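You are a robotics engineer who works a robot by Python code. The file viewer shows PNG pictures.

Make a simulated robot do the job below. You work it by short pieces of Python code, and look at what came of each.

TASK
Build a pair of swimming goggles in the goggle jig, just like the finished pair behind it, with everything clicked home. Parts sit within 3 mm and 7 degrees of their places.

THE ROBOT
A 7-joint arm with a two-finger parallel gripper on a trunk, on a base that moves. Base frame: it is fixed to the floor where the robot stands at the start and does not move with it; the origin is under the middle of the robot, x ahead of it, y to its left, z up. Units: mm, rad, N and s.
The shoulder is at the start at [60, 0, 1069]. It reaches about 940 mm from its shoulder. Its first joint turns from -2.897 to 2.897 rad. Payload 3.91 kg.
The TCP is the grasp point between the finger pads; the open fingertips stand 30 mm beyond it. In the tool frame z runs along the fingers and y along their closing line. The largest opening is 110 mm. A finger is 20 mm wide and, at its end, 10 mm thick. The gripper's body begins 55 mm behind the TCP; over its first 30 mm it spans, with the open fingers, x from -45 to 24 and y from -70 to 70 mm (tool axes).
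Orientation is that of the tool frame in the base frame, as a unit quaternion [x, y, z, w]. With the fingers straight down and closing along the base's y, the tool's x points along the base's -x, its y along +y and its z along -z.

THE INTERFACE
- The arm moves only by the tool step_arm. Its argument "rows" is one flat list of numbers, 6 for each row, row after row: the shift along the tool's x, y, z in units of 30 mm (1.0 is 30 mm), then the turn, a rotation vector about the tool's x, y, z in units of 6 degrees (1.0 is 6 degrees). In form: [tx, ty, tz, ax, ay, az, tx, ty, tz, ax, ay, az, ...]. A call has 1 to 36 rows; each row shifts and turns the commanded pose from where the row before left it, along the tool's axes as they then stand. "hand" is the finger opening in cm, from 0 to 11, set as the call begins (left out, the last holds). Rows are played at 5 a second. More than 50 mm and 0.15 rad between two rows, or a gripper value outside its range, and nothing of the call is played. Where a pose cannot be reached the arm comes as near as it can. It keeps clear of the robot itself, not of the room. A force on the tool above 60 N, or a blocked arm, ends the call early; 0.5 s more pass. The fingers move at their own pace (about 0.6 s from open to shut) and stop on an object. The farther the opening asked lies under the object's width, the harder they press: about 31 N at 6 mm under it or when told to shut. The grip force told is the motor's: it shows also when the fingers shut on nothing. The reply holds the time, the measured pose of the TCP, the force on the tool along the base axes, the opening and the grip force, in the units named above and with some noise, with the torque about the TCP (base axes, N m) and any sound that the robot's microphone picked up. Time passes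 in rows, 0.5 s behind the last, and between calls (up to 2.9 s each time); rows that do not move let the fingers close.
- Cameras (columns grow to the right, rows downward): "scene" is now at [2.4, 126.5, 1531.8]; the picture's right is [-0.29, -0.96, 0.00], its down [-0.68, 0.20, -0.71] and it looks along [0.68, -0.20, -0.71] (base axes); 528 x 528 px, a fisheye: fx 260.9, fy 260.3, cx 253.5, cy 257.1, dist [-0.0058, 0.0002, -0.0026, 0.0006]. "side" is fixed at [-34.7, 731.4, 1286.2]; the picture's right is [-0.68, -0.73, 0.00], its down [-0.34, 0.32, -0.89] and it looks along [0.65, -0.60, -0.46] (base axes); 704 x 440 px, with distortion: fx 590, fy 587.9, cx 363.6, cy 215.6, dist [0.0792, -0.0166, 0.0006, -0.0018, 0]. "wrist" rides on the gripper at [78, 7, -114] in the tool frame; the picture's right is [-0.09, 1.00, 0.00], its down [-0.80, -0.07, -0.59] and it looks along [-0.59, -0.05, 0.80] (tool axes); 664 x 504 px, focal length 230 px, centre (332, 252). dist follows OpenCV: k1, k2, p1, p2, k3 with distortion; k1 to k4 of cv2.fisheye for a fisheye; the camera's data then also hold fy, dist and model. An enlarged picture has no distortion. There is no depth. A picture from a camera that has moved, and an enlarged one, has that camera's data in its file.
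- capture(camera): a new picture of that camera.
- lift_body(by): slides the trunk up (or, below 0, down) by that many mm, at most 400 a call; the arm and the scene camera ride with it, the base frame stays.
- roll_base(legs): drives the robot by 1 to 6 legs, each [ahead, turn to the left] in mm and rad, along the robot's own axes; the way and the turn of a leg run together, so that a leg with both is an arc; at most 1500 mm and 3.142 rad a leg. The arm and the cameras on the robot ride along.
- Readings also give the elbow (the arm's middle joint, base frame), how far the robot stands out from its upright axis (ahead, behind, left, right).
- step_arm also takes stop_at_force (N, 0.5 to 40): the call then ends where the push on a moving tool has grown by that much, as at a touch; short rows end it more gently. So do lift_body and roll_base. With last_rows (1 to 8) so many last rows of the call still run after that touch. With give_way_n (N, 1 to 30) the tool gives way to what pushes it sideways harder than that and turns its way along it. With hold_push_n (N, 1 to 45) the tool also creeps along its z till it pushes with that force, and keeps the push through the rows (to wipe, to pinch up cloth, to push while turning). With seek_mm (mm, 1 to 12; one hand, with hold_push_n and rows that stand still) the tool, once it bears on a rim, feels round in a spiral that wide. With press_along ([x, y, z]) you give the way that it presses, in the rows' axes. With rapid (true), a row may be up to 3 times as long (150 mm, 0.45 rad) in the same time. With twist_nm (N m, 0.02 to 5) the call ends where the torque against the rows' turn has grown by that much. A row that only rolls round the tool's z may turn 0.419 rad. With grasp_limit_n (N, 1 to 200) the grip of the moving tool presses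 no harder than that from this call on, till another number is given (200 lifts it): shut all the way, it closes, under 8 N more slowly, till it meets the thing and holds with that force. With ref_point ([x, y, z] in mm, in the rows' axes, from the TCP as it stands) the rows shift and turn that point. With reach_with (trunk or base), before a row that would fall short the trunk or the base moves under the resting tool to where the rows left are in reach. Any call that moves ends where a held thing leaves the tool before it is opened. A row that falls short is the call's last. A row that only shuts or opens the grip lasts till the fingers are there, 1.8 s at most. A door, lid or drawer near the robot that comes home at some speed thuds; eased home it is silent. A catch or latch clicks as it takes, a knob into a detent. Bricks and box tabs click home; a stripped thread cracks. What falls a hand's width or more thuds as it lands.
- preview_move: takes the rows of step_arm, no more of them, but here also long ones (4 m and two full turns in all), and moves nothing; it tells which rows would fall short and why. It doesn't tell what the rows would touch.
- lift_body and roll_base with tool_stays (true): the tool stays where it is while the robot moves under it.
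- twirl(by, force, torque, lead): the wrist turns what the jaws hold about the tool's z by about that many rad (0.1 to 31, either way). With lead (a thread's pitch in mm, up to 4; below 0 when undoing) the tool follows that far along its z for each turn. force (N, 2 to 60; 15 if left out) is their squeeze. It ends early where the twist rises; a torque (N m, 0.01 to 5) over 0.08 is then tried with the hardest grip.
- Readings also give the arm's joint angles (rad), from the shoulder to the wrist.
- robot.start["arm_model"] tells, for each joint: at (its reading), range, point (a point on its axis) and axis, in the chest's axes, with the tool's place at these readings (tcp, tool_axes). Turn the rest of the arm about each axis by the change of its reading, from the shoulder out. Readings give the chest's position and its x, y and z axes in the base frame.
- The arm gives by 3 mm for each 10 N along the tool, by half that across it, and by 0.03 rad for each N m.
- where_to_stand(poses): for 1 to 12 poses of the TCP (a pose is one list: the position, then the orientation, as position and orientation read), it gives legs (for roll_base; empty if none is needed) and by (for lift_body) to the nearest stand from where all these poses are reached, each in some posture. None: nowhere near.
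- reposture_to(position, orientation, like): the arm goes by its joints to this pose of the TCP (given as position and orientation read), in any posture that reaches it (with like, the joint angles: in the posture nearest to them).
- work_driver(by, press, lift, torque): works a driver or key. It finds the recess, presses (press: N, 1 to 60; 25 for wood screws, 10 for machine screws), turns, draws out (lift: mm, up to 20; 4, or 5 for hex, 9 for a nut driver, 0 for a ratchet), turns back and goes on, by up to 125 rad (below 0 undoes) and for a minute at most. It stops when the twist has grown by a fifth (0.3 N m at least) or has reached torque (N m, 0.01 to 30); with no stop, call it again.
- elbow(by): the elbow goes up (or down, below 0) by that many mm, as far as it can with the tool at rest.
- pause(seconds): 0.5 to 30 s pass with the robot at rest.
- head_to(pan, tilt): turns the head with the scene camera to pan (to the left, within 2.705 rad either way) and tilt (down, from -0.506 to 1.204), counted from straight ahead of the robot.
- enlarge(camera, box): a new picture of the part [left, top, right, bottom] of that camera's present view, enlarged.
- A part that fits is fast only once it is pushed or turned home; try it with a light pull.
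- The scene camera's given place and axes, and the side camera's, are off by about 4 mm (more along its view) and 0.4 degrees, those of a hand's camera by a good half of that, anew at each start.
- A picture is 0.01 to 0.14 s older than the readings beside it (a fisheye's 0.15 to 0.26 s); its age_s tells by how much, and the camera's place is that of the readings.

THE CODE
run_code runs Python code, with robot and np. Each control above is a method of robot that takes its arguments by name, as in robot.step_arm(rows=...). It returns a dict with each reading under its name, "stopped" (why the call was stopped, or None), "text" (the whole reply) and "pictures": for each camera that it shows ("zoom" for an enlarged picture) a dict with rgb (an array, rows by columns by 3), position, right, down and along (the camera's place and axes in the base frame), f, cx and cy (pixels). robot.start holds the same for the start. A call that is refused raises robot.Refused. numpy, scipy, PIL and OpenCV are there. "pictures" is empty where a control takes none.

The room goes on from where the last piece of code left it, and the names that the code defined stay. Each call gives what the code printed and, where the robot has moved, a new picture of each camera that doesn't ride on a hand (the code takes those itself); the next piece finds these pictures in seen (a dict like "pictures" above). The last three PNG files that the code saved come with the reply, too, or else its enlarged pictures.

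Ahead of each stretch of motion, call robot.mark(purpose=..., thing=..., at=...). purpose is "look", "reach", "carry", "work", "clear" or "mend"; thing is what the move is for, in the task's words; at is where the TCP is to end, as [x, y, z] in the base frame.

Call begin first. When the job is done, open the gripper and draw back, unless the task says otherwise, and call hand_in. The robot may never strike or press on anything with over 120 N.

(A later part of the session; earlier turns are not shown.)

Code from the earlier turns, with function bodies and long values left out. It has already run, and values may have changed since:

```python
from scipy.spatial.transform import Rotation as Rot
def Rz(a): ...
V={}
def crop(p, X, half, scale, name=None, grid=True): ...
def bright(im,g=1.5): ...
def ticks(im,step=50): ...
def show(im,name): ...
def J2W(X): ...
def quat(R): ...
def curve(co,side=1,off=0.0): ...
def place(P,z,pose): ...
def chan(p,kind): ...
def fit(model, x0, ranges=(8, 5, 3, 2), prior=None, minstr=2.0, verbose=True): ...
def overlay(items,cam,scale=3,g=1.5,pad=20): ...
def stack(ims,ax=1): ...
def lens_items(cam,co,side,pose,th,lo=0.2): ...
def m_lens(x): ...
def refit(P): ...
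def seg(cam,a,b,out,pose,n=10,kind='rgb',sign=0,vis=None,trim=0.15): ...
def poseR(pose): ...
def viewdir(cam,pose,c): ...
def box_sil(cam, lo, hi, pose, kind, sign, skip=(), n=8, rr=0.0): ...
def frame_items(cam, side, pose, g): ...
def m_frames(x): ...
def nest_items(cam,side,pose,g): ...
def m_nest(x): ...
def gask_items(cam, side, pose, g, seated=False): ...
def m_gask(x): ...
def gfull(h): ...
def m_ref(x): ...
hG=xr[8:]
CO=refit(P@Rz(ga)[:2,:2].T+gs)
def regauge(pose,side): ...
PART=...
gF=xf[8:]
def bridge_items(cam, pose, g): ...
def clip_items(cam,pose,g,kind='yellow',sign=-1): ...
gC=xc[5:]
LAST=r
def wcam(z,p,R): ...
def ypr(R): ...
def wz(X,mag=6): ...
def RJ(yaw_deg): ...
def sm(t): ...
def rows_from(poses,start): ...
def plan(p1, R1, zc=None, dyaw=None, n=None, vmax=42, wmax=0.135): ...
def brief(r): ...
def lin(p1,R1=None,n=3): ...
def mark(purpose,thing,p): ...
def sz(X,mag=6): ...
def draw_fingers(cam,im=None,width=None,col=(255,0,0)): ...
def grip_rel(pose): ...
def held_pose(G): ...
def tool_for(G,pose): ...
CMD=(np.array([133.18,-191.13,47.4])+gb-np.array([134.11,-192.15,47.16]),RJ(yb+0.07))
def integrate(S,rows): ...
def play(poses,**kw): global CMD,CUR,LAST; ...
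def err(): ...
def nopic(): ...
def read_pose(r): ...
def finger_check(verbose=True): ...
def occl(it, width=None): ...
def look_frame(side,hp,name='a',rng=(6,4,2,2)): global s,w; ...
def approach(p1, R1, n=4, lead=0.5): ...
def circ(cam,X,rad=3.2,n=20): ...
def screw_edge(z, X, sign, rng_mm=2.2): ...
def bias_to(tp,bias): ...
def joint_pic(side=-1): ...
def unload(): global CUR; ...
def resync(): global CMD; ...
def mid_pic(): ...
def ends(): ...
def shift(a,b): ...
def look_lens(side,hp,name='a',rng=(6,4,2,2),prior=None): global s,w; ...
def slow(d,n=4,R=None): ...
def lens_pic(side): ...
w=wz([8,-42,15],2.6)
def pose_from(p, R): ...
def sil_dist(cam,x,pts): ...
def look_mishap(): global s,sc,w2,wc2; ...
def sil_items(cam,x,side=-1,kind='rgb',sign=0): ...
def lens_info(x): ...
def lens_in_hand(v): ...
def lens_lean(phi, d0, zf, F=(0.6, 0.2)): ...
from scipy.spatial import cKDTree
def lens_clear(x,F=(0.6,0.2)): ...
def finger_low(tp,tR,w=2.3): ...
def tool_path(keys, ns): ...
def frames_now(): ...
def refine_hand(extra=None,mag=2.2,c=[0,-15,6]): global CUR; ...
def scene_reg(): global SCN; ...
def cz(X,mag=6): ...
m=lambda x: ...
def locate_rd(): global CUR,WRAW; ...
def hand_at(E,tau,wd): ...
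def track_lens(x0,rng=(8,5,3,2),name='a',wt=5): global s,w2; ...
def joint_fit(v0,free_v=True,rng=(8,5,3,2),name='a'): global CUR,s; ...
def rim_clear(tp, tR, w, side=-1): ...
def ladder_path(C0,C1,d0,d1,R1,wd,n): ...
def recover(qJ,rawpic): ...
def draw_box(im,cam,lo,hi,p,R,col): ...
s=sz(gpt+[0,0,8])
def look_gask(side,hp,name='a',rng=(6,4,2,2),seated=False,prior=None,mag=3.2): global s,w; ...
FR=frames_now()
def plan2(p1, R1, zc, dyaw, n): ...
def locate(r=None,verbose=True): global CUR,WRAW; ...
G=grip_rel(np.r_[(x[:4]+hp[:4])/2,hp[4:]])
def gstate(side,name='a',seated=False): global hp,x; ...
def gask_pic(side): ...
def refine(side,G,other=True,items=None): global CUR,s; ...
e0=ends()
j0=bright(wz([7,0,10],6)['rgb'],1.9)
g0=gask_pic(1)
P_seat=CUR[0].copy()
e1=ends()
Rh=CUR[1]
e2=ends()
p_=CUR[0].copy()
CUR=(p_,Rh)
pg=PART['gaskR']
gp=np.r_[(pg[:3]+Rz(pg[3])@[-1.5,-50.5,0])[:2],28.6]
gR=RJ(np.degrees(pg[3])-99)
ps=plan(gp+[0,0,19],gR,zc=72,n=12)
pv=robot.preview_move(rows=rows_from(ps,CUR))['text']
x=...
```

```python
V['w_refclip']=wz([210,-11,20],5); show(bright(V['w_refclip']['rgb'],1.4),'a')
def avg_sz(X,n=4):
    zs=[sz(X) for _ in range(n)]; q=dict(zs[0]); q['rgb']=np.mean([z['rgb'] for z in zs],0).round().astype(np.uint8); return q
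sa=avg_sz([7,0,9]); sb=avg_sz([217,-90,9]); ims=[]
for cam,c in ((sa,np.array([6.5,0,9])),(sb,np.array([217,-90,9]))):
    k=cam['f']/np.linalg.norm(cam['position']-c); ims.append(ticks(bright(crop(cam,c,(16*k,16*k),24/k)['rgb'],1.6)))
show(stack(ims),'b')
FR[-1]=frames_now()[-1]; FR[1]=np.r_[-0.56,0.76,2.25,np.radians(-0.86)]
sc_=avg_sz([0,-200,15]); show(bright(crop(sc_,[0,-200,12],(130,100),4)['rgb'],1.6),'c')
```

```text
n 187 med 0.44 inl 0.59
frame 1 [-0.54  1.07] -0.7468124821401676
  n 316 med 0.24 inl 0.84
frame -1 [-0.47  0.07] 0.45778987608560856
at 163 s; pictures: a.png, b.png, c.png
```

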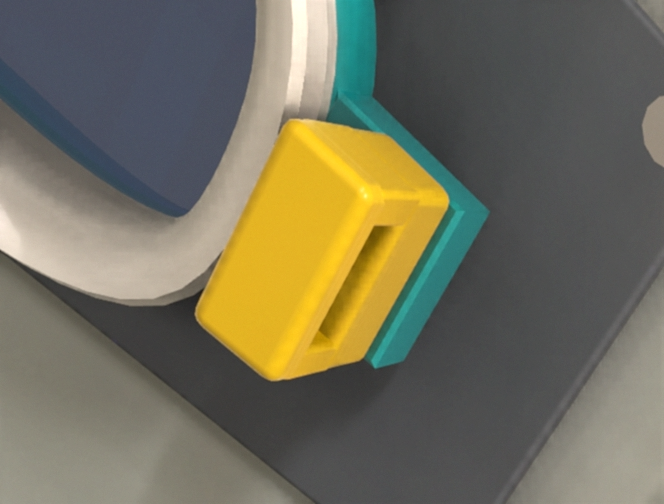

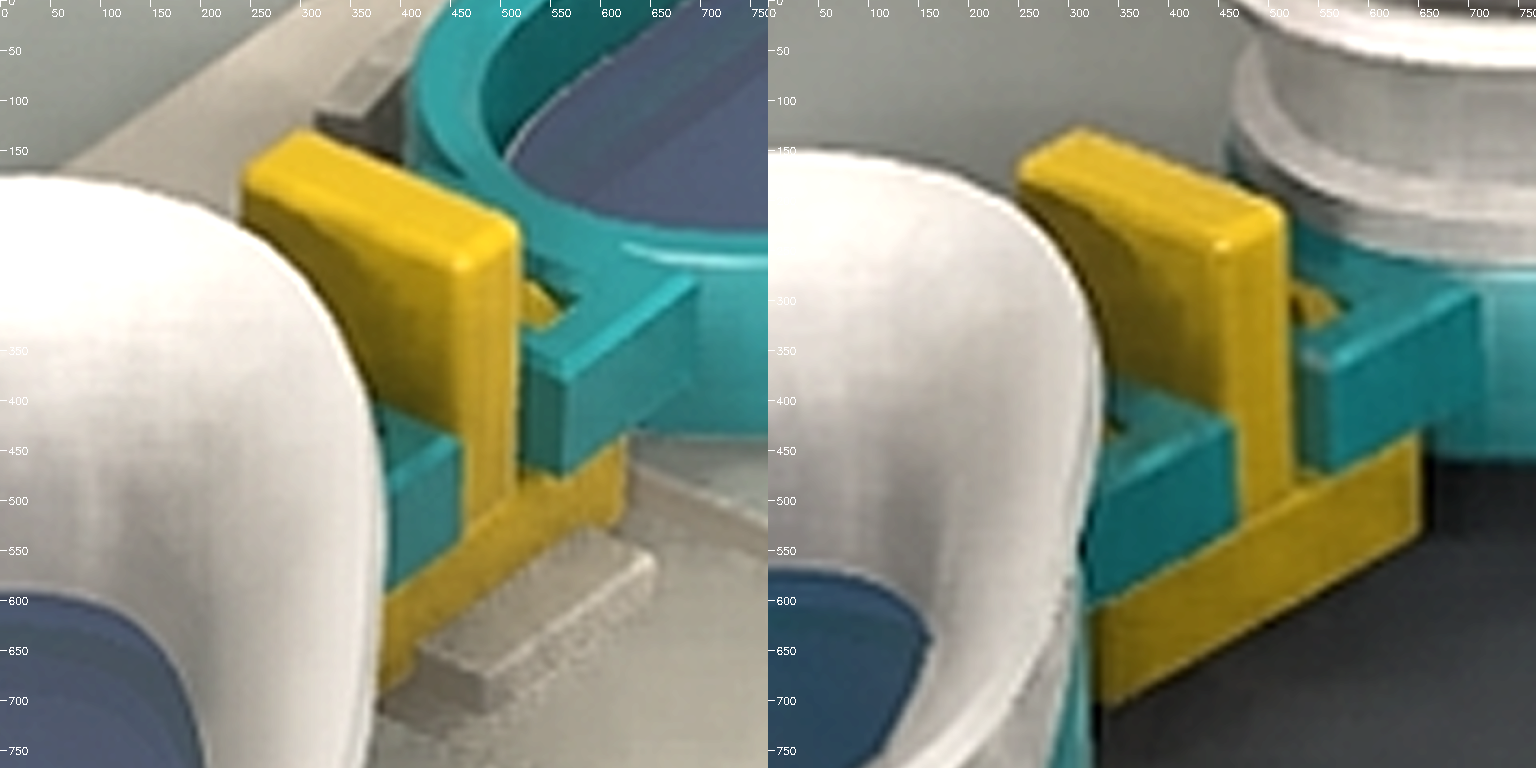

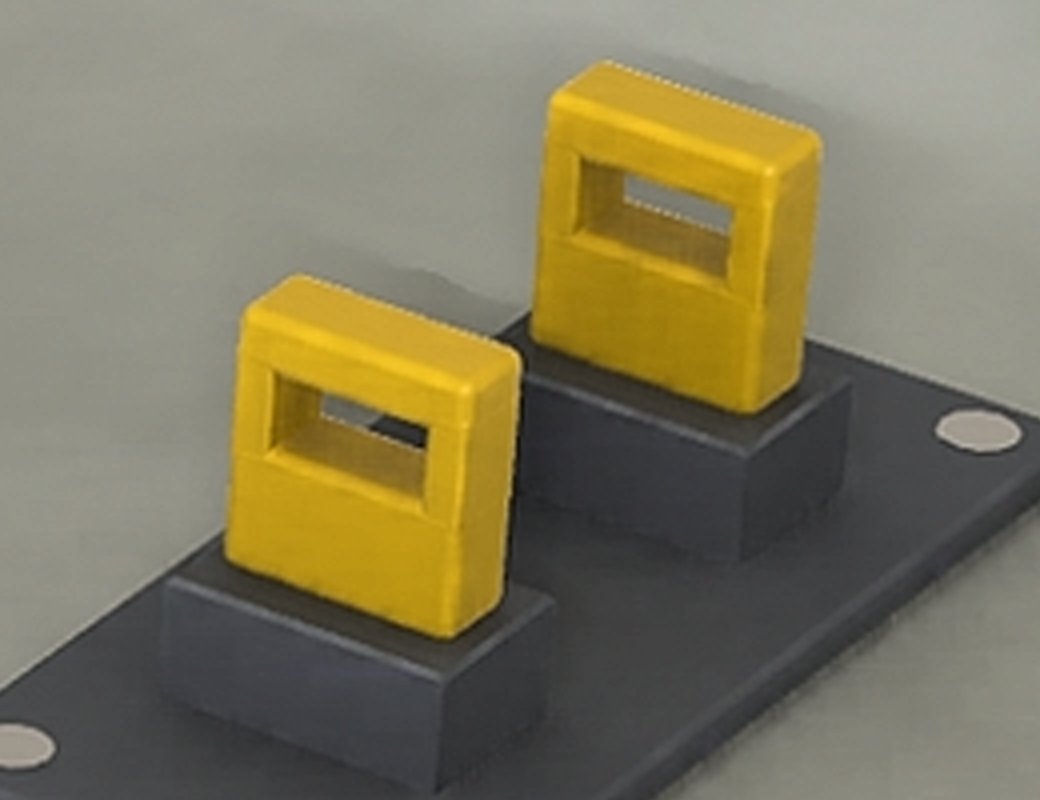

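```python
pg=x; gp=np.r_[(pg[:3]+Rz(pg[3])@[-1.5,-50.5,0])[:2],28.5]; gR=RJ(np.degrees(pg[3])-99)
mark('reach','right gasket',gp)
play(approach(gp,gR,4,0.6)); locate(); err(); print('aim',gp)
if abs(CUR[0][2]-gp[2])<1.2 and np.abs(LAST['contact_force']).max()<3:
    play([CUR]*2,hand=3.8); locate(); x=look_gask(-1,np.r_[pg,0,0],'b')
    if 43<LAST['width']<46 and np.abs(np.degrees(x[4:])).max()<1.5:
        G=grip_rel(np.r_[x[:4],0,0]); FRr=np.r_[-0.5,0.15,2.25,np.radians(0.5)]
        tp,tR=tool_for(G,np.r_[FRr[:2],15.3,FRr[3]]); print(tp,ypr(tR))
        mark('carry','right gasket',tp-[0,0,8.5])
        ps=plan2(bias_to(tp,[0.8,-1.2,0.2]),tR,84,-((ypr(CUR[1])[0]-ypr(tR)[0])%360),23)
        rw=np.array(rows_from(ps,CUR)).reshape(-1,6); print(np.radians(np.linalg.norm(rw[:,3:],axis=1).max()*6),np.linalg.norm(rw[:,:3],axis=1).max()*30)
        Pg=curve(CO,-1,4.5)[0]; Pl=curve(CO,1,4.5)[0]
        for p_,R_ in ps[-9:]:
            Qg=p_+R_@G[0]+np.c_[Pg,np.zeros(len(Pg))]@(R_@G[1]).T; print(np.round(p_),'low',Qg[:,2].min().round(1),'to left gasket',cKDTree(Pl).query(Qg[:,:2])[0].min().round(1))
        print(robot.preview_move(rows=rows_from(ps,CUR))['text'])
```

```text
time: 163.7 | position: [715.9, 275.0, 786.7] | contact_force: [0.8, -0.5, -0.4] | torque: [-0.01, 0.04, -0.01] | width: 62.4 | finger_force: 0.0 | joints allow a turn about the tool's z of: [4.014, -2.967]
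screws ['r0', 'r1'] rms px 0.11 
 TCP [222.92  79.57  29.87] ypr [48.13  0.33 -0.28] 
 vs reading [0.86 1.42 0.87] [-0.01 -0.03 -0.08] sd [0.12 0.08 0.26] [0.11 0.11 0.06]
 actual-cmd [ 1.58 -3.04 -0.17] [0.07 0.17 0.  ] q [-0.237, 1.119, 0.082, 1.197, -0.096, 0.822, -0.497] chest [70.8, 4.1, 1069.7]
aim [223.2   80.77  28.5 ]
at 164 s; pictures: scene, side, 1157_zoom.png, 1158_zoom.png
```

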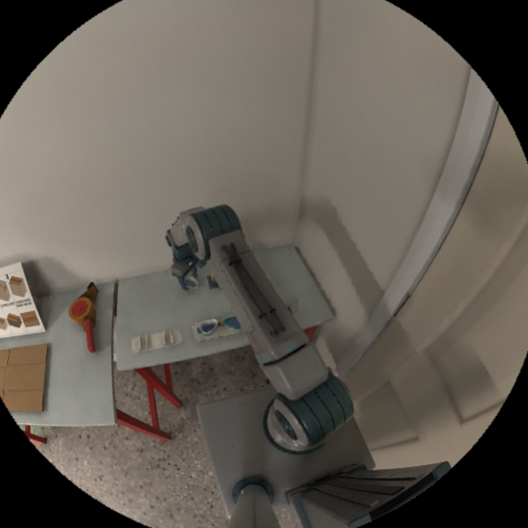

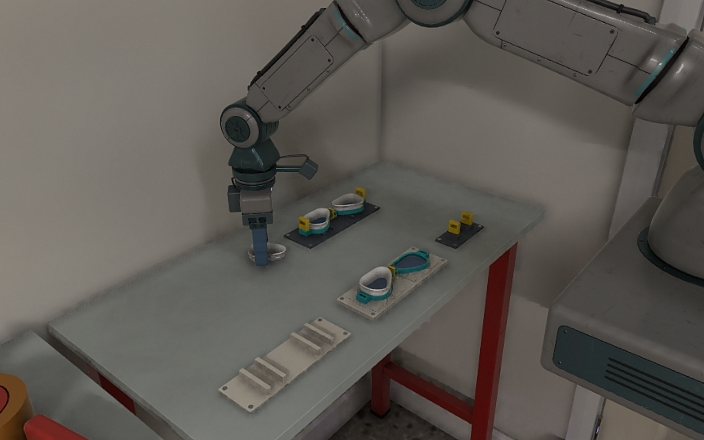

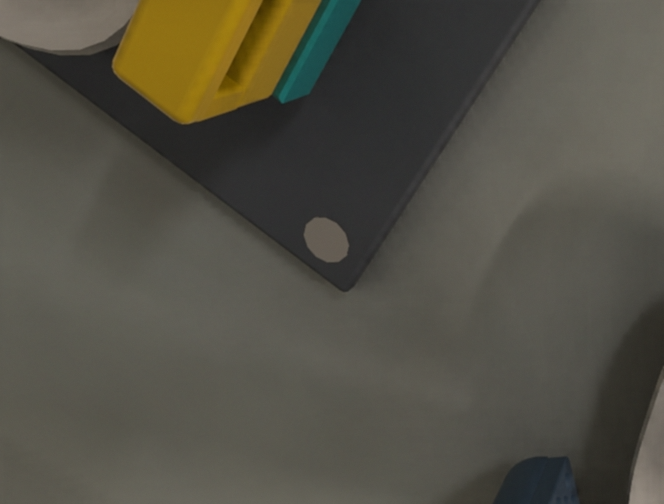

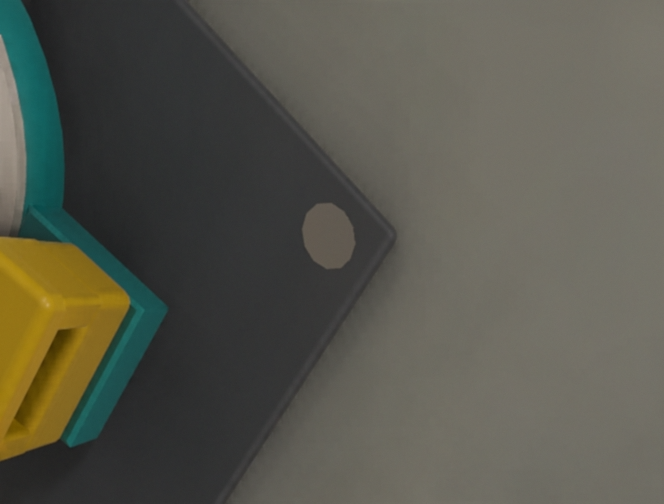

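```python
play([(CUR[0]+[0,0.3,-0.8],CUR[1])]*3,hand=3.8); locate(); x=look_gask(-1,np.r_[pg,0,0],'b')
G=grip_rel(np.r_[x[:4],0,0]); FRr=np.r_[-0.5,0.15,2.25,np.radians(0.5)]
tp,tR=tool_for(G,np.r_[FRr[:2],15.3,FRr[3]]); print(tp,ypr(tR))
ps=plan2(bias_to(tp,[1.2,-1.6,0.0]),tR,84,-((ypr(CUR[1])[0]-ypr(tR)[0])%360),23)
rw=np.array(rows_from(ps,CUR)).reshape(-1,6); print(np.radians(np.linalg.norm(rw[:,3:],axis=1).max()*6),np.linalg.norm(rw[:,:3],axis=1).max()*30)
Pg=curve(CO,-1,4.5)[0]; Pl=curve(CO,1,4.5)[0]
for p_,R_ in ps:
    Qg=p_+R_@G[0]+np.c_[Pg,np.zeros(len(Pg))]@(R_@G[1]).T; print(np.round(p_),'low',Qg[:,2].min().round(1),'to left gasket',cKDTree(Pl).query(Qg[:,:2])[0].min().round(1))
print(robot.preview_move(rows=rows_from(ps,CUR))['text'])
```

```text
time: 164.9 | position: [716.7, 277.2, 786.1] | contact_force: [-0.4, -0.3, 0.8] | mean force: [-0.14, -0.08, 1.14] | torque: [-0.01, 0.05, -0.02] | width: 44.9 | finger_force: 30.7 | joints allow a turn about the tool's z of: [4.014, -2.967]
screws ['r0', 'r1'] rms px 0.07 
 TCP [222.71  79.91  29.37] ypr [48.09  0.35 -0.35] 
 vs reading [-0.45 -0.31  0.97] [-0.03  0.    0.03] sd [0.11 0.08 0.26] [0.11 0.11 0.06]
  n 263 med 0.19 inl 0.89
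gasket [193.74  39.39  -7.49] [146.29   0.37   0.05] centre [217.6   75.16  -7.76]
[ -1.68 -49.65  52.16] [-97.71  -0.48   0.09]
0.141996954062298 20.09650233937501
[223.  80.  34.] low -3.1 to left gasket 165.5
[222.  80.  45.] low 7.7 to left gasket 164.7
[218.  77.  58.] low 21.6 to left gasket 159.9
[211.  73.  72.] low 35.0 to left gasket 151.4
[202.  68.  81.] low 44.6 to left gasket 140.3
[190.  61.  84.] low 47.1 to left gasket 127.5
[177.  53.  84.] low 47.1 to left gasket 113.3
[162.  44.  84.] low 47.1 to left gasket 98.3
[146.  35.  84.] low 47.1 to left gasket 82.9
[129.  25.  84.] low 47.1 to left gasket 67.5
[111.  15.  84.] low 47.1 to left gasket 51.8
[94.  5. 84.] low 47.1 to left gasket 36.9
[77. -5. 84.] low 47.1 to left gasket 23.7
[ 61. -15.  84.] low 47.1 to left gasket 13.1
[ 46. -24.  84.] low 47.1 to left gasket 6.7
[ 32. -32.  84.] low 46.9 to left gasket 5.5
[ 20. -38.  81.] low 44.3 to left gasket 8.2
[ 10. -44.  76.] low 39.4 to left gasket 12.6
[  3. -48.  70.] low 33.3 to left gasket 16.8
[ -1. -51.  64.] low 26.9 to left gasket 19.7
[ -2. -51.  58.] low 21.2 to left gasket 20.7
[ -2. -51.  54.] low 17.0 to left gasket 20.9
[ -2. -51.  52.] low 15.4 to left gasket 20.9
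every row is in reach
at 165 s; pictures: scene, side, b.png
```

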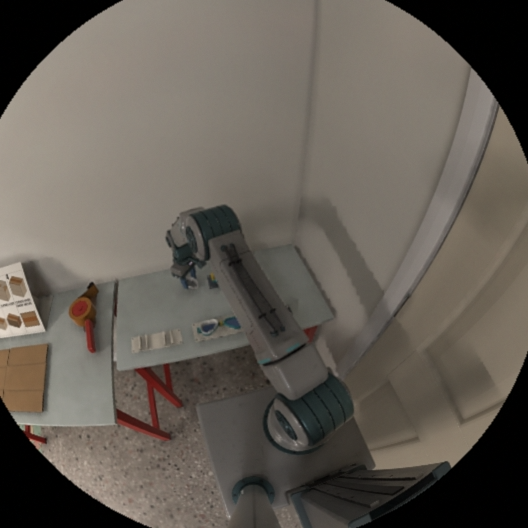

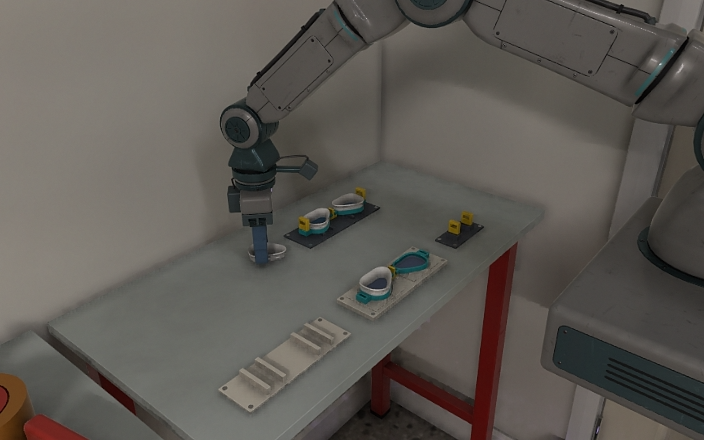

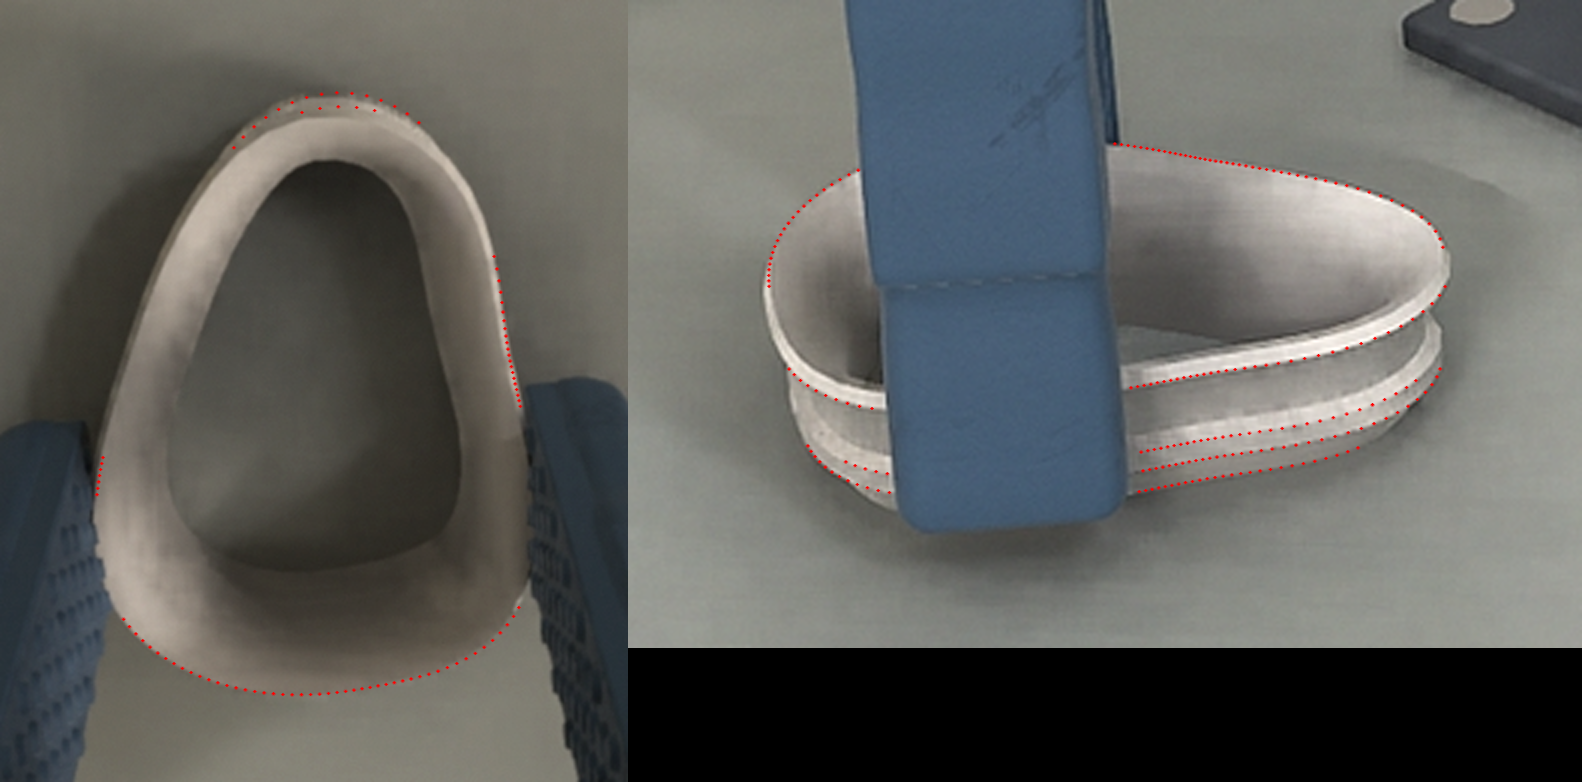

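```python
G=grip_rel(np.r_[x[:2],-7.9,x[3],0,0]); gg=gfull(hG)
def gask_side(side,x0):
    s_=sz([0,42*side,14]); xx=fit(lambda x:occl(gask_items(s_,side,np.r_[x[0],x[1],6.75,x[2]],gg,True)),x0,(4,3,2)); print('gasket',side,xx[:2],np.degrees(xx[2])); return np.r_[xx[:2],6.75,xx[2]]
GK={1:gask_side(1,[-0.5,0.8,-0.015])}
def refine(side,G,land=None,items=None,wc=None):
    global CUR,s
    p,R=locate.pR; x0=locate.x.copy(); hp_=held_pose(G)
    c=hp_[:3]+poseR(hp_)@([0,42*side,9] if items is None else [0,0,8]); s=sz(c); [chan(s,k) for k in ('gray','rgb','yellow')]
    if land: wr=wz([0,0,10] if wc is None else wc,2.4); [chan(wr,k) for k in ('gray','rgb','yellow')]
    def m(x):
        global CUR
        CUR=(p+x[:3],Rot.from_rotvec(x[3:]).as_matrix()@R); h=held_pose(G)
        it=occl(gask_items(s,side,h,gg,h[2]<10.5) if items is None else items(s,h))
        if land: m.cam=wcam(wr,*CUR); it+=land(m.cam)
        return it
    xx=fit(m,x0,(6,4,2),prior=lambda x:np.tile(locate.res(x)*0.3,12)); it=m(xx); h=held_pose(G)
    show(stack([overlay(it,s,3,pad=40)]+([overlay(it,m.cam,2,pad=30)] if land else [])),'a')
    print('refined TCP',CUR[0],'corr',xx[:3],np.degrees(xx[3:]),'\n part',h[:3],np.degrees(h[3:]),place(np.array([[0,43*side]]),0,h) if items is None else ''); return h
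def tab_items(cam,side): return box_sil(cam,[gF[3]-6.95,min(2.58*side,11*side),4],[gF[3]+6.95,max(2.58*side,11*side),9],FR[side],'rgb',0,skip=[(1,0),(1,1)],rr=0.5)
landL=lambda cam:gask_items(cam,1,GK[1],gg,True)+tab_items(cam,1)+tab_items(cam,-1)
mark('carry','right gasket',tp-[0,0,8.3])
play(ps); locate(); err(); hp=refine(-1,G,landL); x=look_gask(-1,hp,'b',rng=(5,3,2)); print(grip_rel(x)[0],G[0]); print('target',place(np.array([[0,-43]]),0,FR[-1]),np.degrees(FR[-1][3]))
```

```text
n 234 med 0.11 inl 0.98
gasket 1 [-0.12  0.93] -0.5336675992804516
time: 169.8 | position: [510.9, 116.9, 809.6] | contact_force: [-0.3, 0.6, 0.2] | torque: [-0.02, 0.0, 0.0] | width: 44.9 | finger_force: 30.4 | joints allow a turn about the tool's z of: [2.269, -5.934]
screws ['j2', 'r1'] rms px 0.04 
 TCP [ -2.37 -50.01  52.11] ypr [-97.84  -0.66   0.26] 
 vs reading [0.38 0.22 0.21] [ 0.03 -0.08 -0.1 ] sd [0.21 0.22 0.19] [0.11 0.11 0.06]
 actual-cmd [ 0.55 -2.15 -0.75] [-0.1   0.01  0.1 ] q [-0.456, 0.716, -0.375, 2.197, 0.723, 0.358, 1.185] chest [70.7, 4.2, 1069.7]
  n 441 med 0.36 inl 0.85
refined TCP [ -2.1  -49.68  52.24] corr [0.65 0.54 0.34] [-0.11 -0.   -0.18] 
 part [-0.89 -0.09 14.69] [ 0.29 -0.31  0.25] [[ -0.68 -43.09  14.92]]
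  n 284 med 0.30 inl 0.96
gasket [-1.94  0.16 15.2 ] [ 1.19 -0.05 -0.  ] centre [ -1.05 -42.83  15.23]
[49.93 -6.56 36.35] [49.83 -5.49 36.85]
target [[ -0.12 -42.93   2.25]] 0.45778987608560856
at 170 s; pictures: scene, side, a.png, b.png
```

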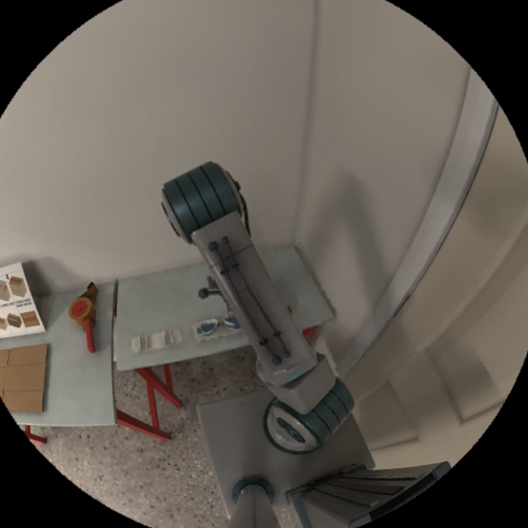

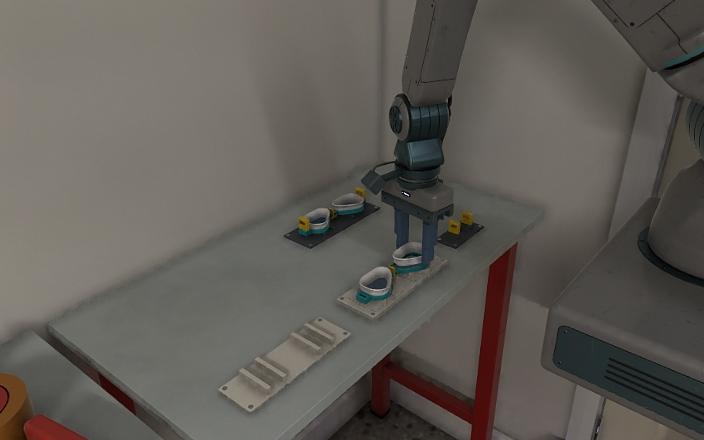

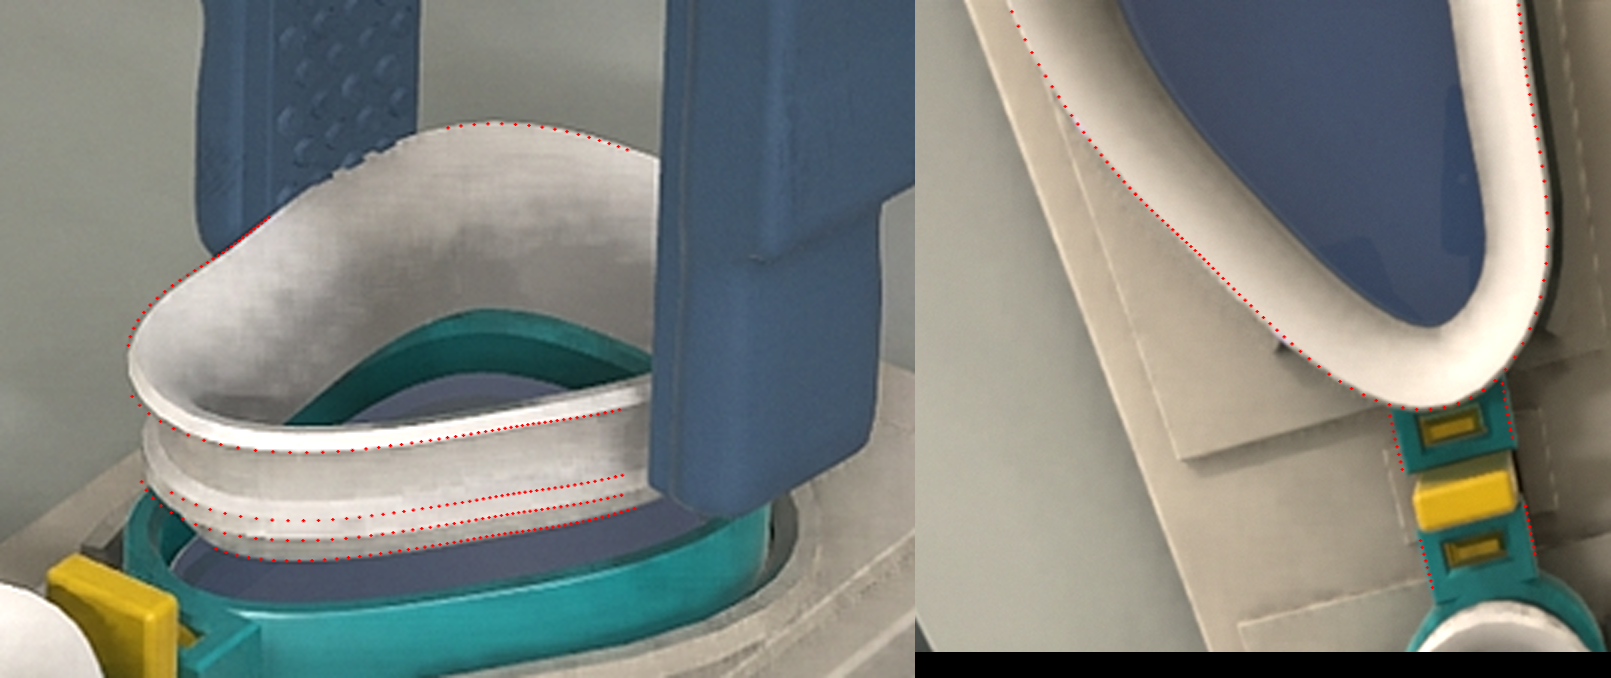

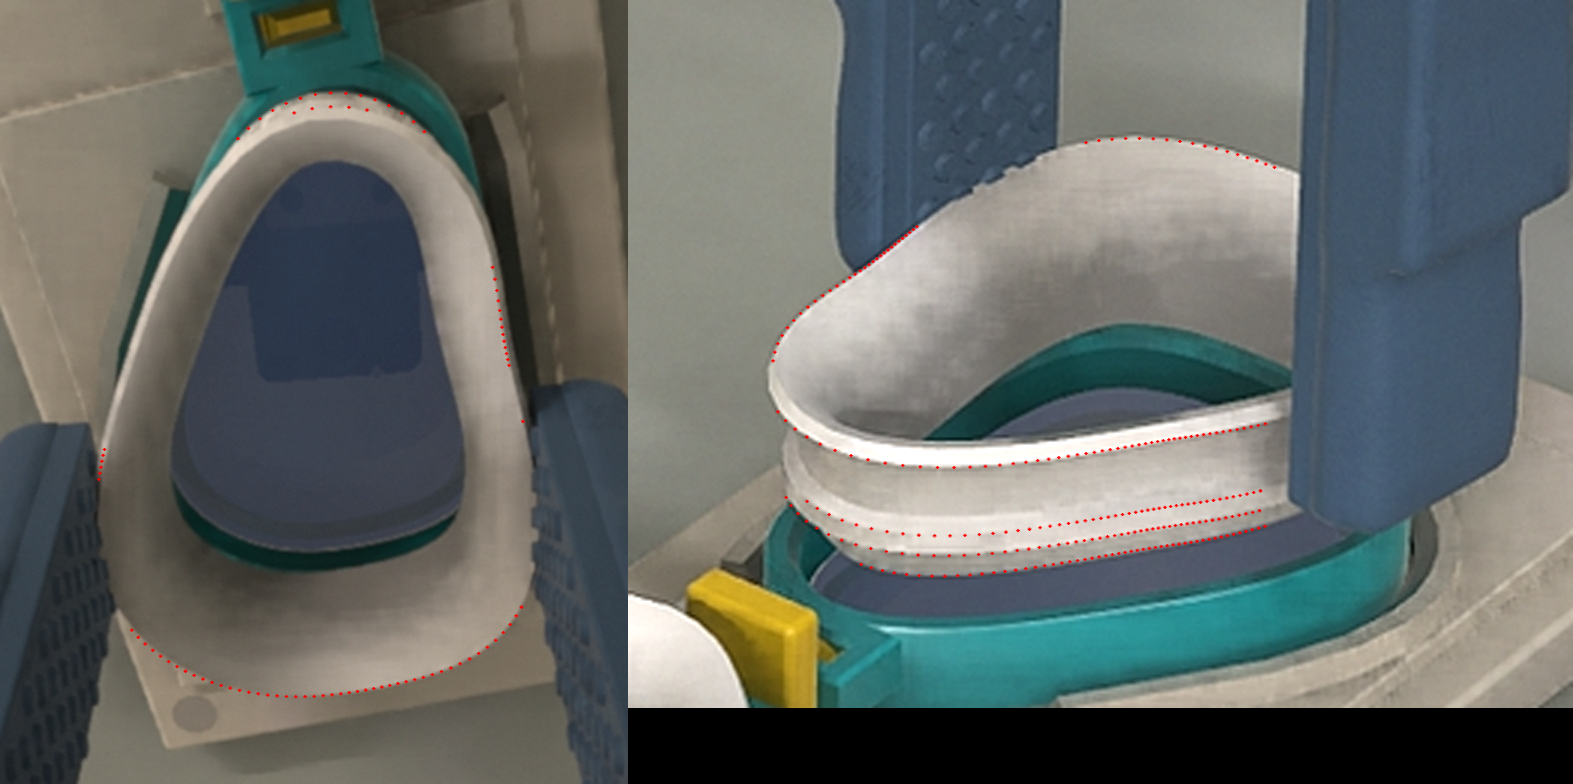

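```python
G=grip_rel(np.r_[0.75*x[:4]+0.25*hp[:4],0.75*x[4:]+0.25*hp[4:]])
play(approach(CUR[0]+[0.75,0,-4.6],Rz(np.radians(-0.35))@CUR[1],3,0.6)); locate(); hp=refine(-1,G,landL); err()
c=place(np.array([[0,-43]]),0,hp)[0]; e_=np.array([-0.12,-42.9])-c[:2]; print('off',e_)
if np.linalg.norm(e_)<0.9:
    mark('work','right gasket',CUR[0]+[0,0,6.8-c[2]])
    r=play(approach(CUR[0]+np.r_[0.6*e_,6.8-c[2]-2.0],CUR[1],4,0.6)); locate(); hp=refine(-1,G,landL); err()
show(gask_pic(-1),'b')
```

```text
time: 170.7 | position: [511.1, 117.5, 805.6] | contact_force: [-1.0, 0.4, -0.6] | torque: [0.05, 0.04, 0.0] | width: 44.9 | finger_force: 31.0 | joints allow a turn about the tool's z of: [2.269, -5.934]
screws ['j2', 'r1'] rms px 0.04 
 TCP [ -1.93 -49.59  48.41] ypr [-98.35  -0.56   0.31] 
 vs reading [0.53 0.07 0.51] [ 0.03 -0.1  -0.13] sd [0.22 0.22 0.2 ] [0.11 0.11 0.06]
  n 456 med 0.28 inl 0.89
refined TCP [ -1.68 -49.16  48.62] corr [0.79 0.49 0.72] [-0.17 -0.02 -0.21] 
 part [-0.83  0.64 11.47] [ 0.44 -0.09  0.1 ] [[ -0.5  -42.36  11.54]]
 actual-cmd [ 0.48 -1.32  0.35] [-0.36 -0.1   0.22] q [-0.45, 0.724, -0.367, 2.194, 0.733, 0.349, 1.185] chest [70.7, 4.0, 1069.7]
off [ 0.38 -0.54]
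time: 171.7 | position: [512.2, 116.8, 801.2] | contact_force: [0.6, 0.8, 7.3] | torque: [0.0, 0.02, 0.04] | width: 44.9 | finger_force: 30.9 | joints allow a turn about the tool's z of: [2.269, -5.934] | heard: snap
screws ['j2'] rms px 0.01 
 TCP [ -1.85 -50.32  43.47] ypr [-98.23  -0.55   0.16] 
 vs reading [-0.38  0.18 -0.03] [ 0.    0.01 -0.01] sd [0.23 0.49 0.63] [0.11 0.11 0.11]
  n 387 med 0.22 inl 0.87
refined TCP [ -1.47 -49.92  43.92] corr [-0.    0.58  0.42] [-0.12  0.01 -0.27] 
 part [-0.44 -0.06  6.86] [ 0.38  0.   -0.11] [[ -0.15 -43.06   6.86]]
 actual-cmd [ 0.43 -1.77  2.39] [-0.41 -0.    0.01] q [-0.436, 0.735, -0.353, 2.192, 0.74, 0.337, 1.175] chest [70.4, 4.1, 1069.8]
at 172 s; pictures: scene, side, a.png, b.png
```

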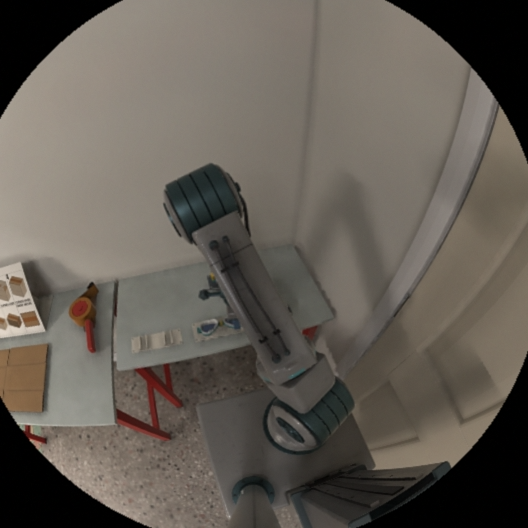

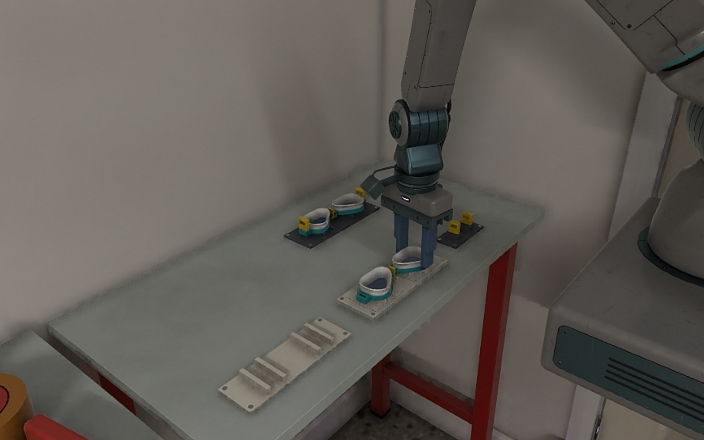

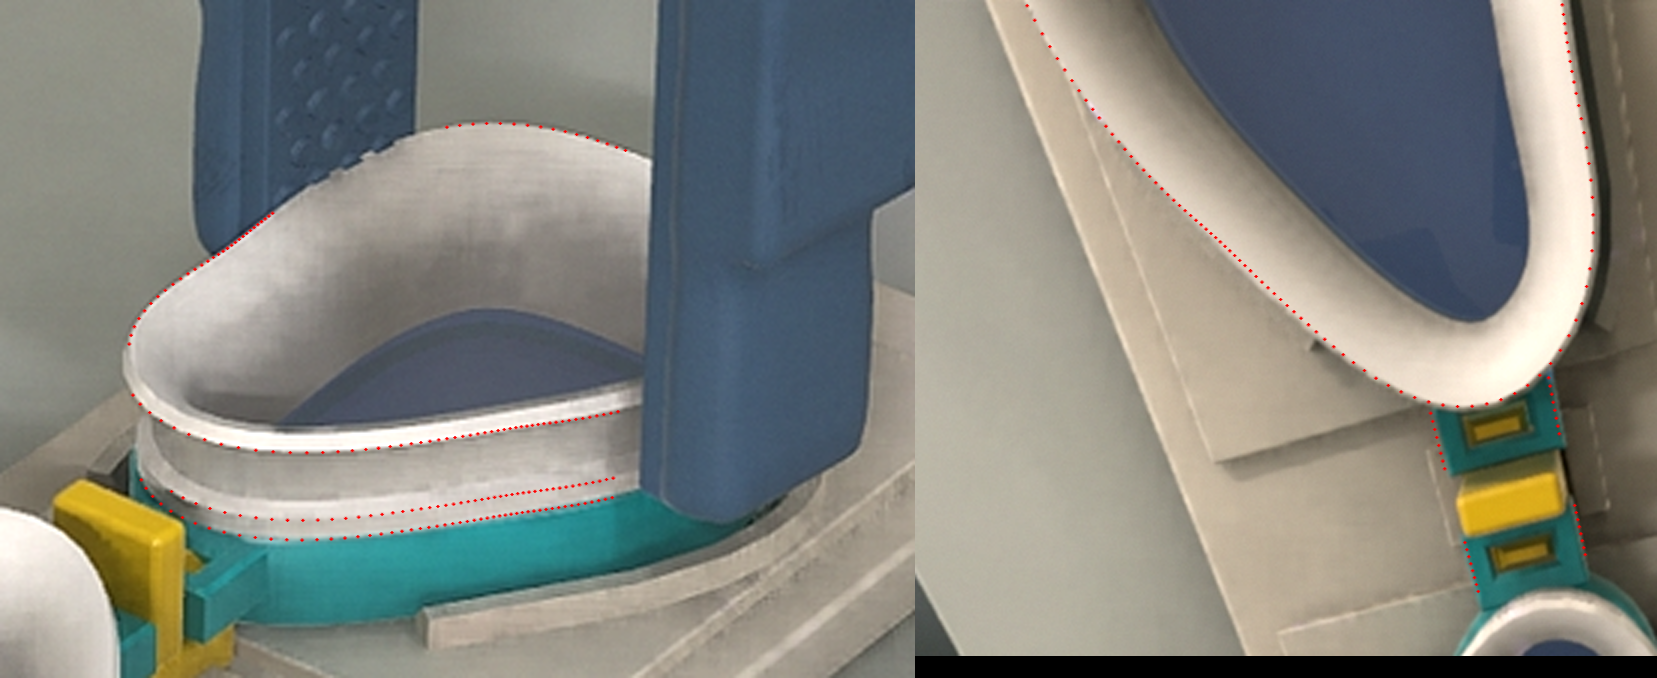

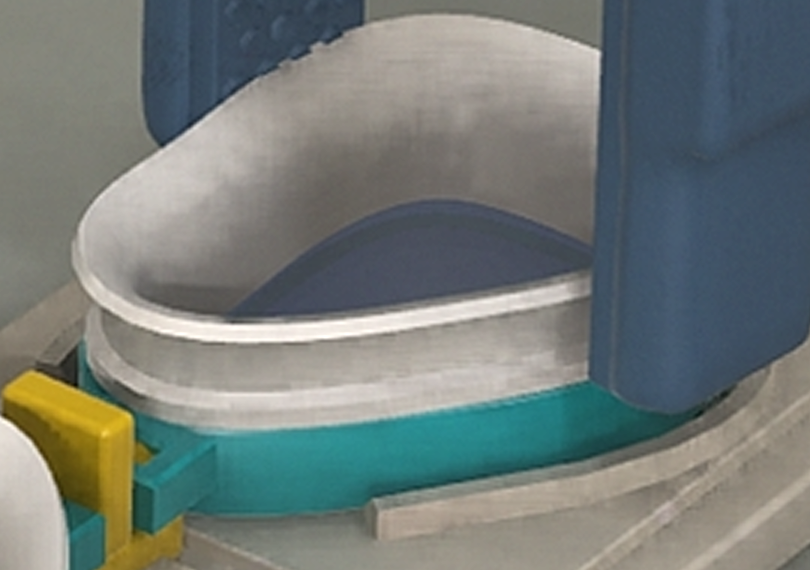

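```python
def ends2(): return [crop(sz(c),c,(50,40),4) for c in ([0,80,7],[0,-12,7],[-14,-30,7])]
e0=ends2(); g0=gask_pic(-1); P_seat=CUR[0].copy(); Rh=CUR[1]
mark('work','right gasket',CUR[0]+[0,0,1.5])
r=play(slow([0,0,4.8],3)); locate(); hp=refine(-1,G,landL); err(); e1=ends2(); g1=gask_pic(-1)
print([shift(a_,b_) for a_,b_ in zip(e0,e1)])
mark('work','right gasket',P_seat)
r=play(slow([0,0,-4.0],3)); locate(); hp=refine(-1,G,landL); err(); e2=ends2()
print([shift(a_,b_) for a_,b_ in zip(e0,e2)])
show(stack([g0,g1]),'a'); show(gask_pic(-1),'b')
```

```text
time: 172.5 | position: [512.1, 117.4, 803.3] | contact_force: [-0.4, 0.0, 0.6] | torque: [0.02, 0.0, 0.0] | width: 44.9 | finger_force: 30.5 | joints allow a turn about the tool's z of: [2.269, -5.934]
screws ['j2', 'r1'] rms px 0.01 
 TCP [ -1.36 -49.92  46.24] ypr [-98.33  -0.43   0.35] 
 vs reading [ 0.12 -0.03  0.64] [ 0.01 -0.04 -0.02] sd [0.19 0.2  0.18] [0.11 0.1  0.05]
  n 401 med 0.31 inl 0.76
refined TCP [ -1.41 -49.62  45.42] corr [ 0.08  0.27 -0.18] [-0.05 -0.25 -0.12] 
 part [-0.42  0.36  8.52] [ 0.46  0.19 -0.15] [[ -0.08 -42.64   8.38]]
 actual-cmd [ 0.49 -1.47 -0.9 ] [-0.34  0.18 -0.03] q [-0.445, 0.73, -0.361, 2.192, 0.735, 0.346, 1.182] chest [70.6, 4.1, 1069.6]
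[(np.float64(0.0), np.float64(0.0), 1.0), (np.float64(-0.13), np.float64(1.12), 0.94), (np.float64(1.33), np.float64(1.45), 0.97)]
time: 173.3 | position: [513.0, 116.8, 801.0] | contact_force: [-0.6, -0.6, 7.2] | torque: [-0.01, 0.01, 0.0] | width: 44.9 | finger_force: 30.7 | joints allow a turn about the tool's z of: [2.269, -5.934]
screws ['j2'] rms px 0.02 
 TCP [ -1.57 -50.25  43.27] ypr [-98.32  -0.52   0.33] 
 vs reading [-0.89  0.36 -0.04] [ 0.01  0.01 -0.02] sd [0.24 0.5  0.64] [0.11 0.11 0.11]
  n 402 med 0.28 inl 0.84
refined TCP [ -1.25 -49.63  43.93] corr [-0.57  0.98  0.63] [-0.14 -0.02 -0.18] 
 part [-0.3   0.24  6.87] [0.39 0.01 0.01] [[ -0.01 -42.76   6.86]]
 actual-cmd [ 0.66 -1.47  1.6 ] [-0.4   0.01  0.13] q [-0.438, 0.735, -0.354, 2.19, 0.74, 0.339, 1.178] chest [70.4, 4.0, 1069.8]
[(np.float64(0.0), np.float64(0.0), 1.0), (np.float64(-0.07), np.float64(0.0), 1.0), (np.float64(0.07), np.float64(0.0), 1.0)]
at 173 s; pictures: scene, side, a.png, b.png
```

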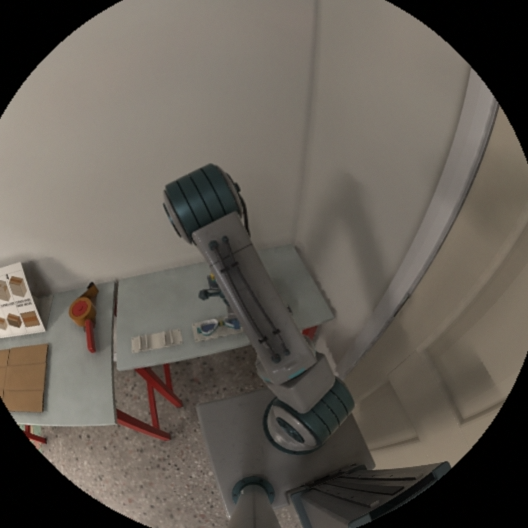

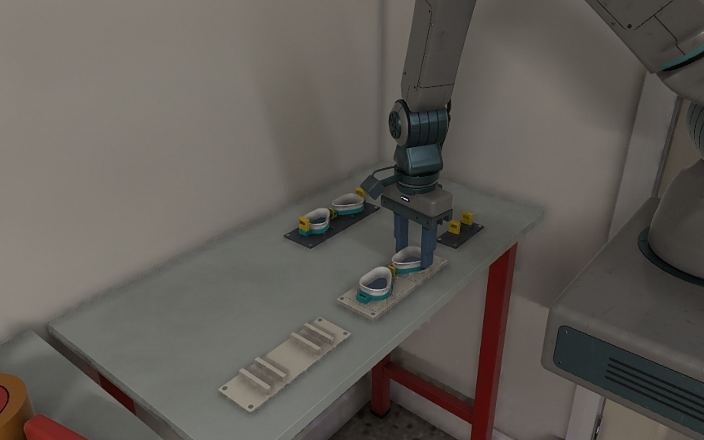

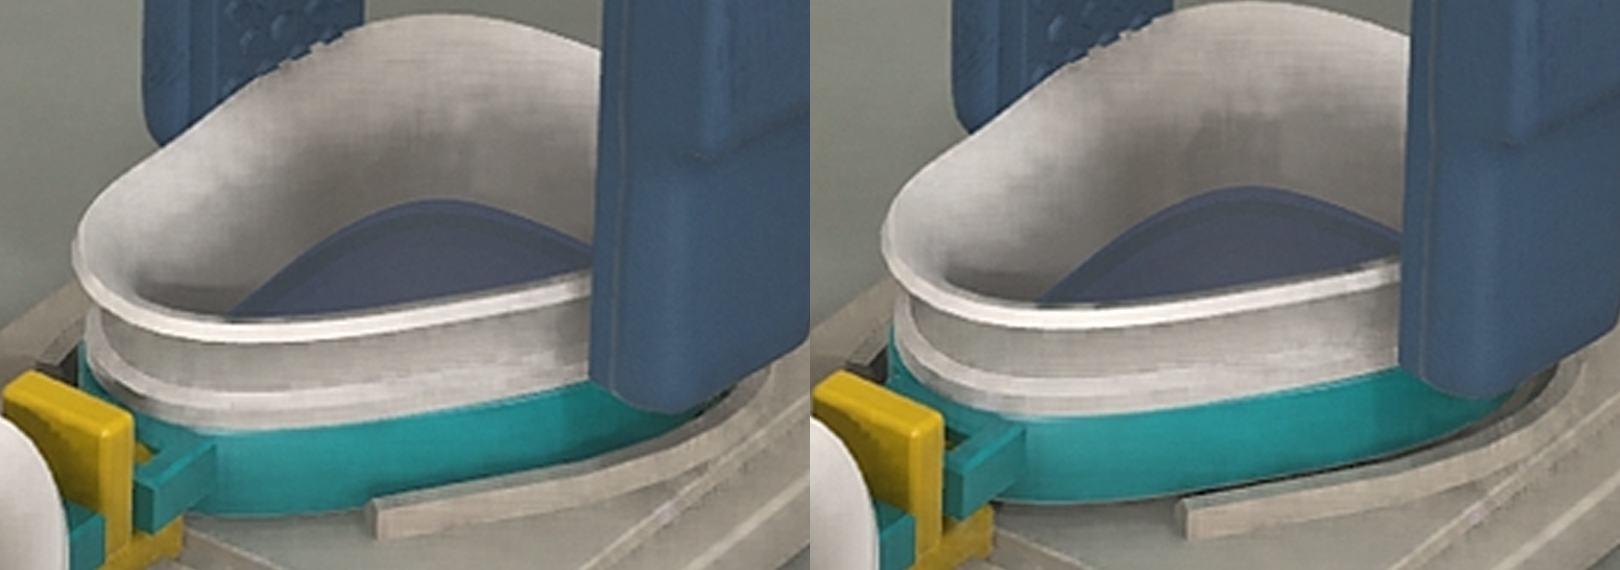

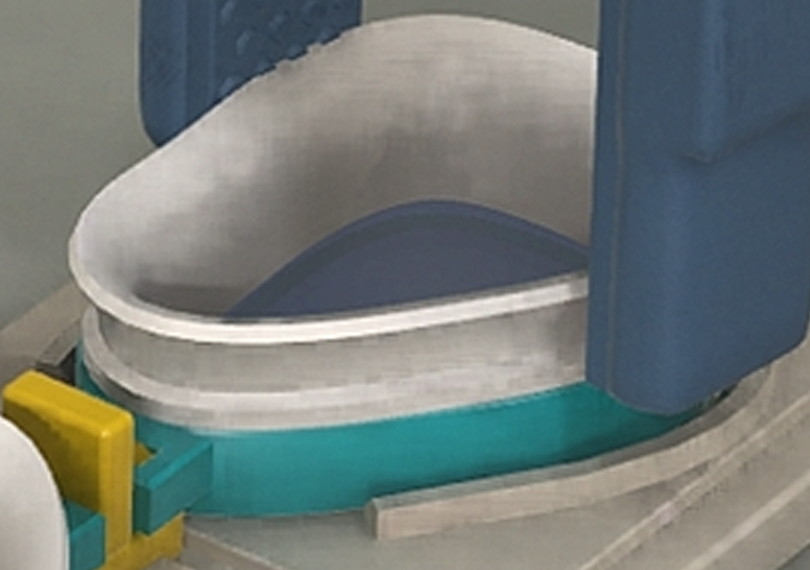

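```python
def look_clip(hp,name='a',rng=(6,4,2,2),prior=None):
    global w,s
    c=hp[:3]+poseR(hp)@[0,0,9]; w=wz(c,5); s=sz(c)
    m=lambda x:occl(clip_items(w,x,gC)+clip_items(s,x,gC)); x=fit(m,hp,rng,prior=prior)
    print('clip',x[:3],np.degrees(x[3:]))
    show(stack([overlay(m(x),w,3,pad=60),overlay(m(x),s,4,pad=55)]),name); return x
mark('clear','right gasket',CUR[0]+[0,0,25]); p_=CUR[0].copy()
play([(p_+[0,0,1.0],CUR[1])]*2,hand=5.9); CUR=(p_,CUR[1])
cl=np.array([-0.2,-177.9,5.8,0]); gp=np.array([-0.2,-176.2,50.3])
mark('reach','left strap clip',gp)
if LAST['width']>55 and LAST['stopped'] is None:
    ps=plan(gp+[0,0,16],RJ(-90),zc=76,n=8); print([np.round(p_,0) for p_,_ in ps])
    play(ps); locate(); err(); x=look_clip(cl)
    GK[-1]=gask_side(-1,[-0.3,0.2,0.007]); GK[1]=gask_side(1,[-0.3,0.8,-0.01]); show(bright(WRAW['rgb'],1.2),'b')
```

```text
time: 174.5 | position: [513.1, 117.1, 801.0] | contact_force: [0.5, 0.0, 0.6] | torque: [-0.02, -0.01, -0.03] | width: 58.9 | finger_force: 0.2 | joints allow a turn about the tool's z of: [2.269, -5.934]
[array([ -1., -50.,  54.]), array([ -1., -58.,  71.]), array([ -1., -80.,  76.]), array([  -1., -109.,   76.]), array([  -1., -139.,   76.]), array([  -0., -164.,   73.]), array([  -0., -176.,   69.]), array([  -0., -176.,   66.])]
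time: 176.5 | position: [531.0, -7.8, 824.9] | contact_force: [0.5, 0.3, 0.6] | torque: [-0.01, -0.01, -0.01] | width: 58.9 | finger_force: 0.0 | joints allow a turn about the tool's z of: [2.618, -5.411]
screws ['j2', 'j3', 'r2', 'c0', 'c1', 'c2', 'c3'] rms px 0.09 
 TCP [   0.73 -175.8    66.56] ypr [-89.93  -0.05   0.1 ] 
 vs reading [ 0.74  0.7  -0.64] [-0.06 -0.06 -0.06] sd [0.06 0.09 0.09] [0.07 0.04 0.02]
 actual-cmd [ 0.75 -1.07  0.85] [-0.34 -0.05  0.23] q [-0.11, 0.677, -0.349, 2.185, 0.62, 0.377, 0.819] chest [70.8, 4.0, 1069.7]
  n 125 med 0.21 inl 0.98
clip [  -0.18 -178.05    5.68] [0.08]
  n 304 med 0.19 inl 0.90
gasket -1 [-0.5   0.17] 0.9659066646571924
  n 240 med 0.12 inl 0.97
gasket 1 [-0.13  0.92] -0.5412393855762072
at 176 s; pictures: scene, side, a.png, b.png
```

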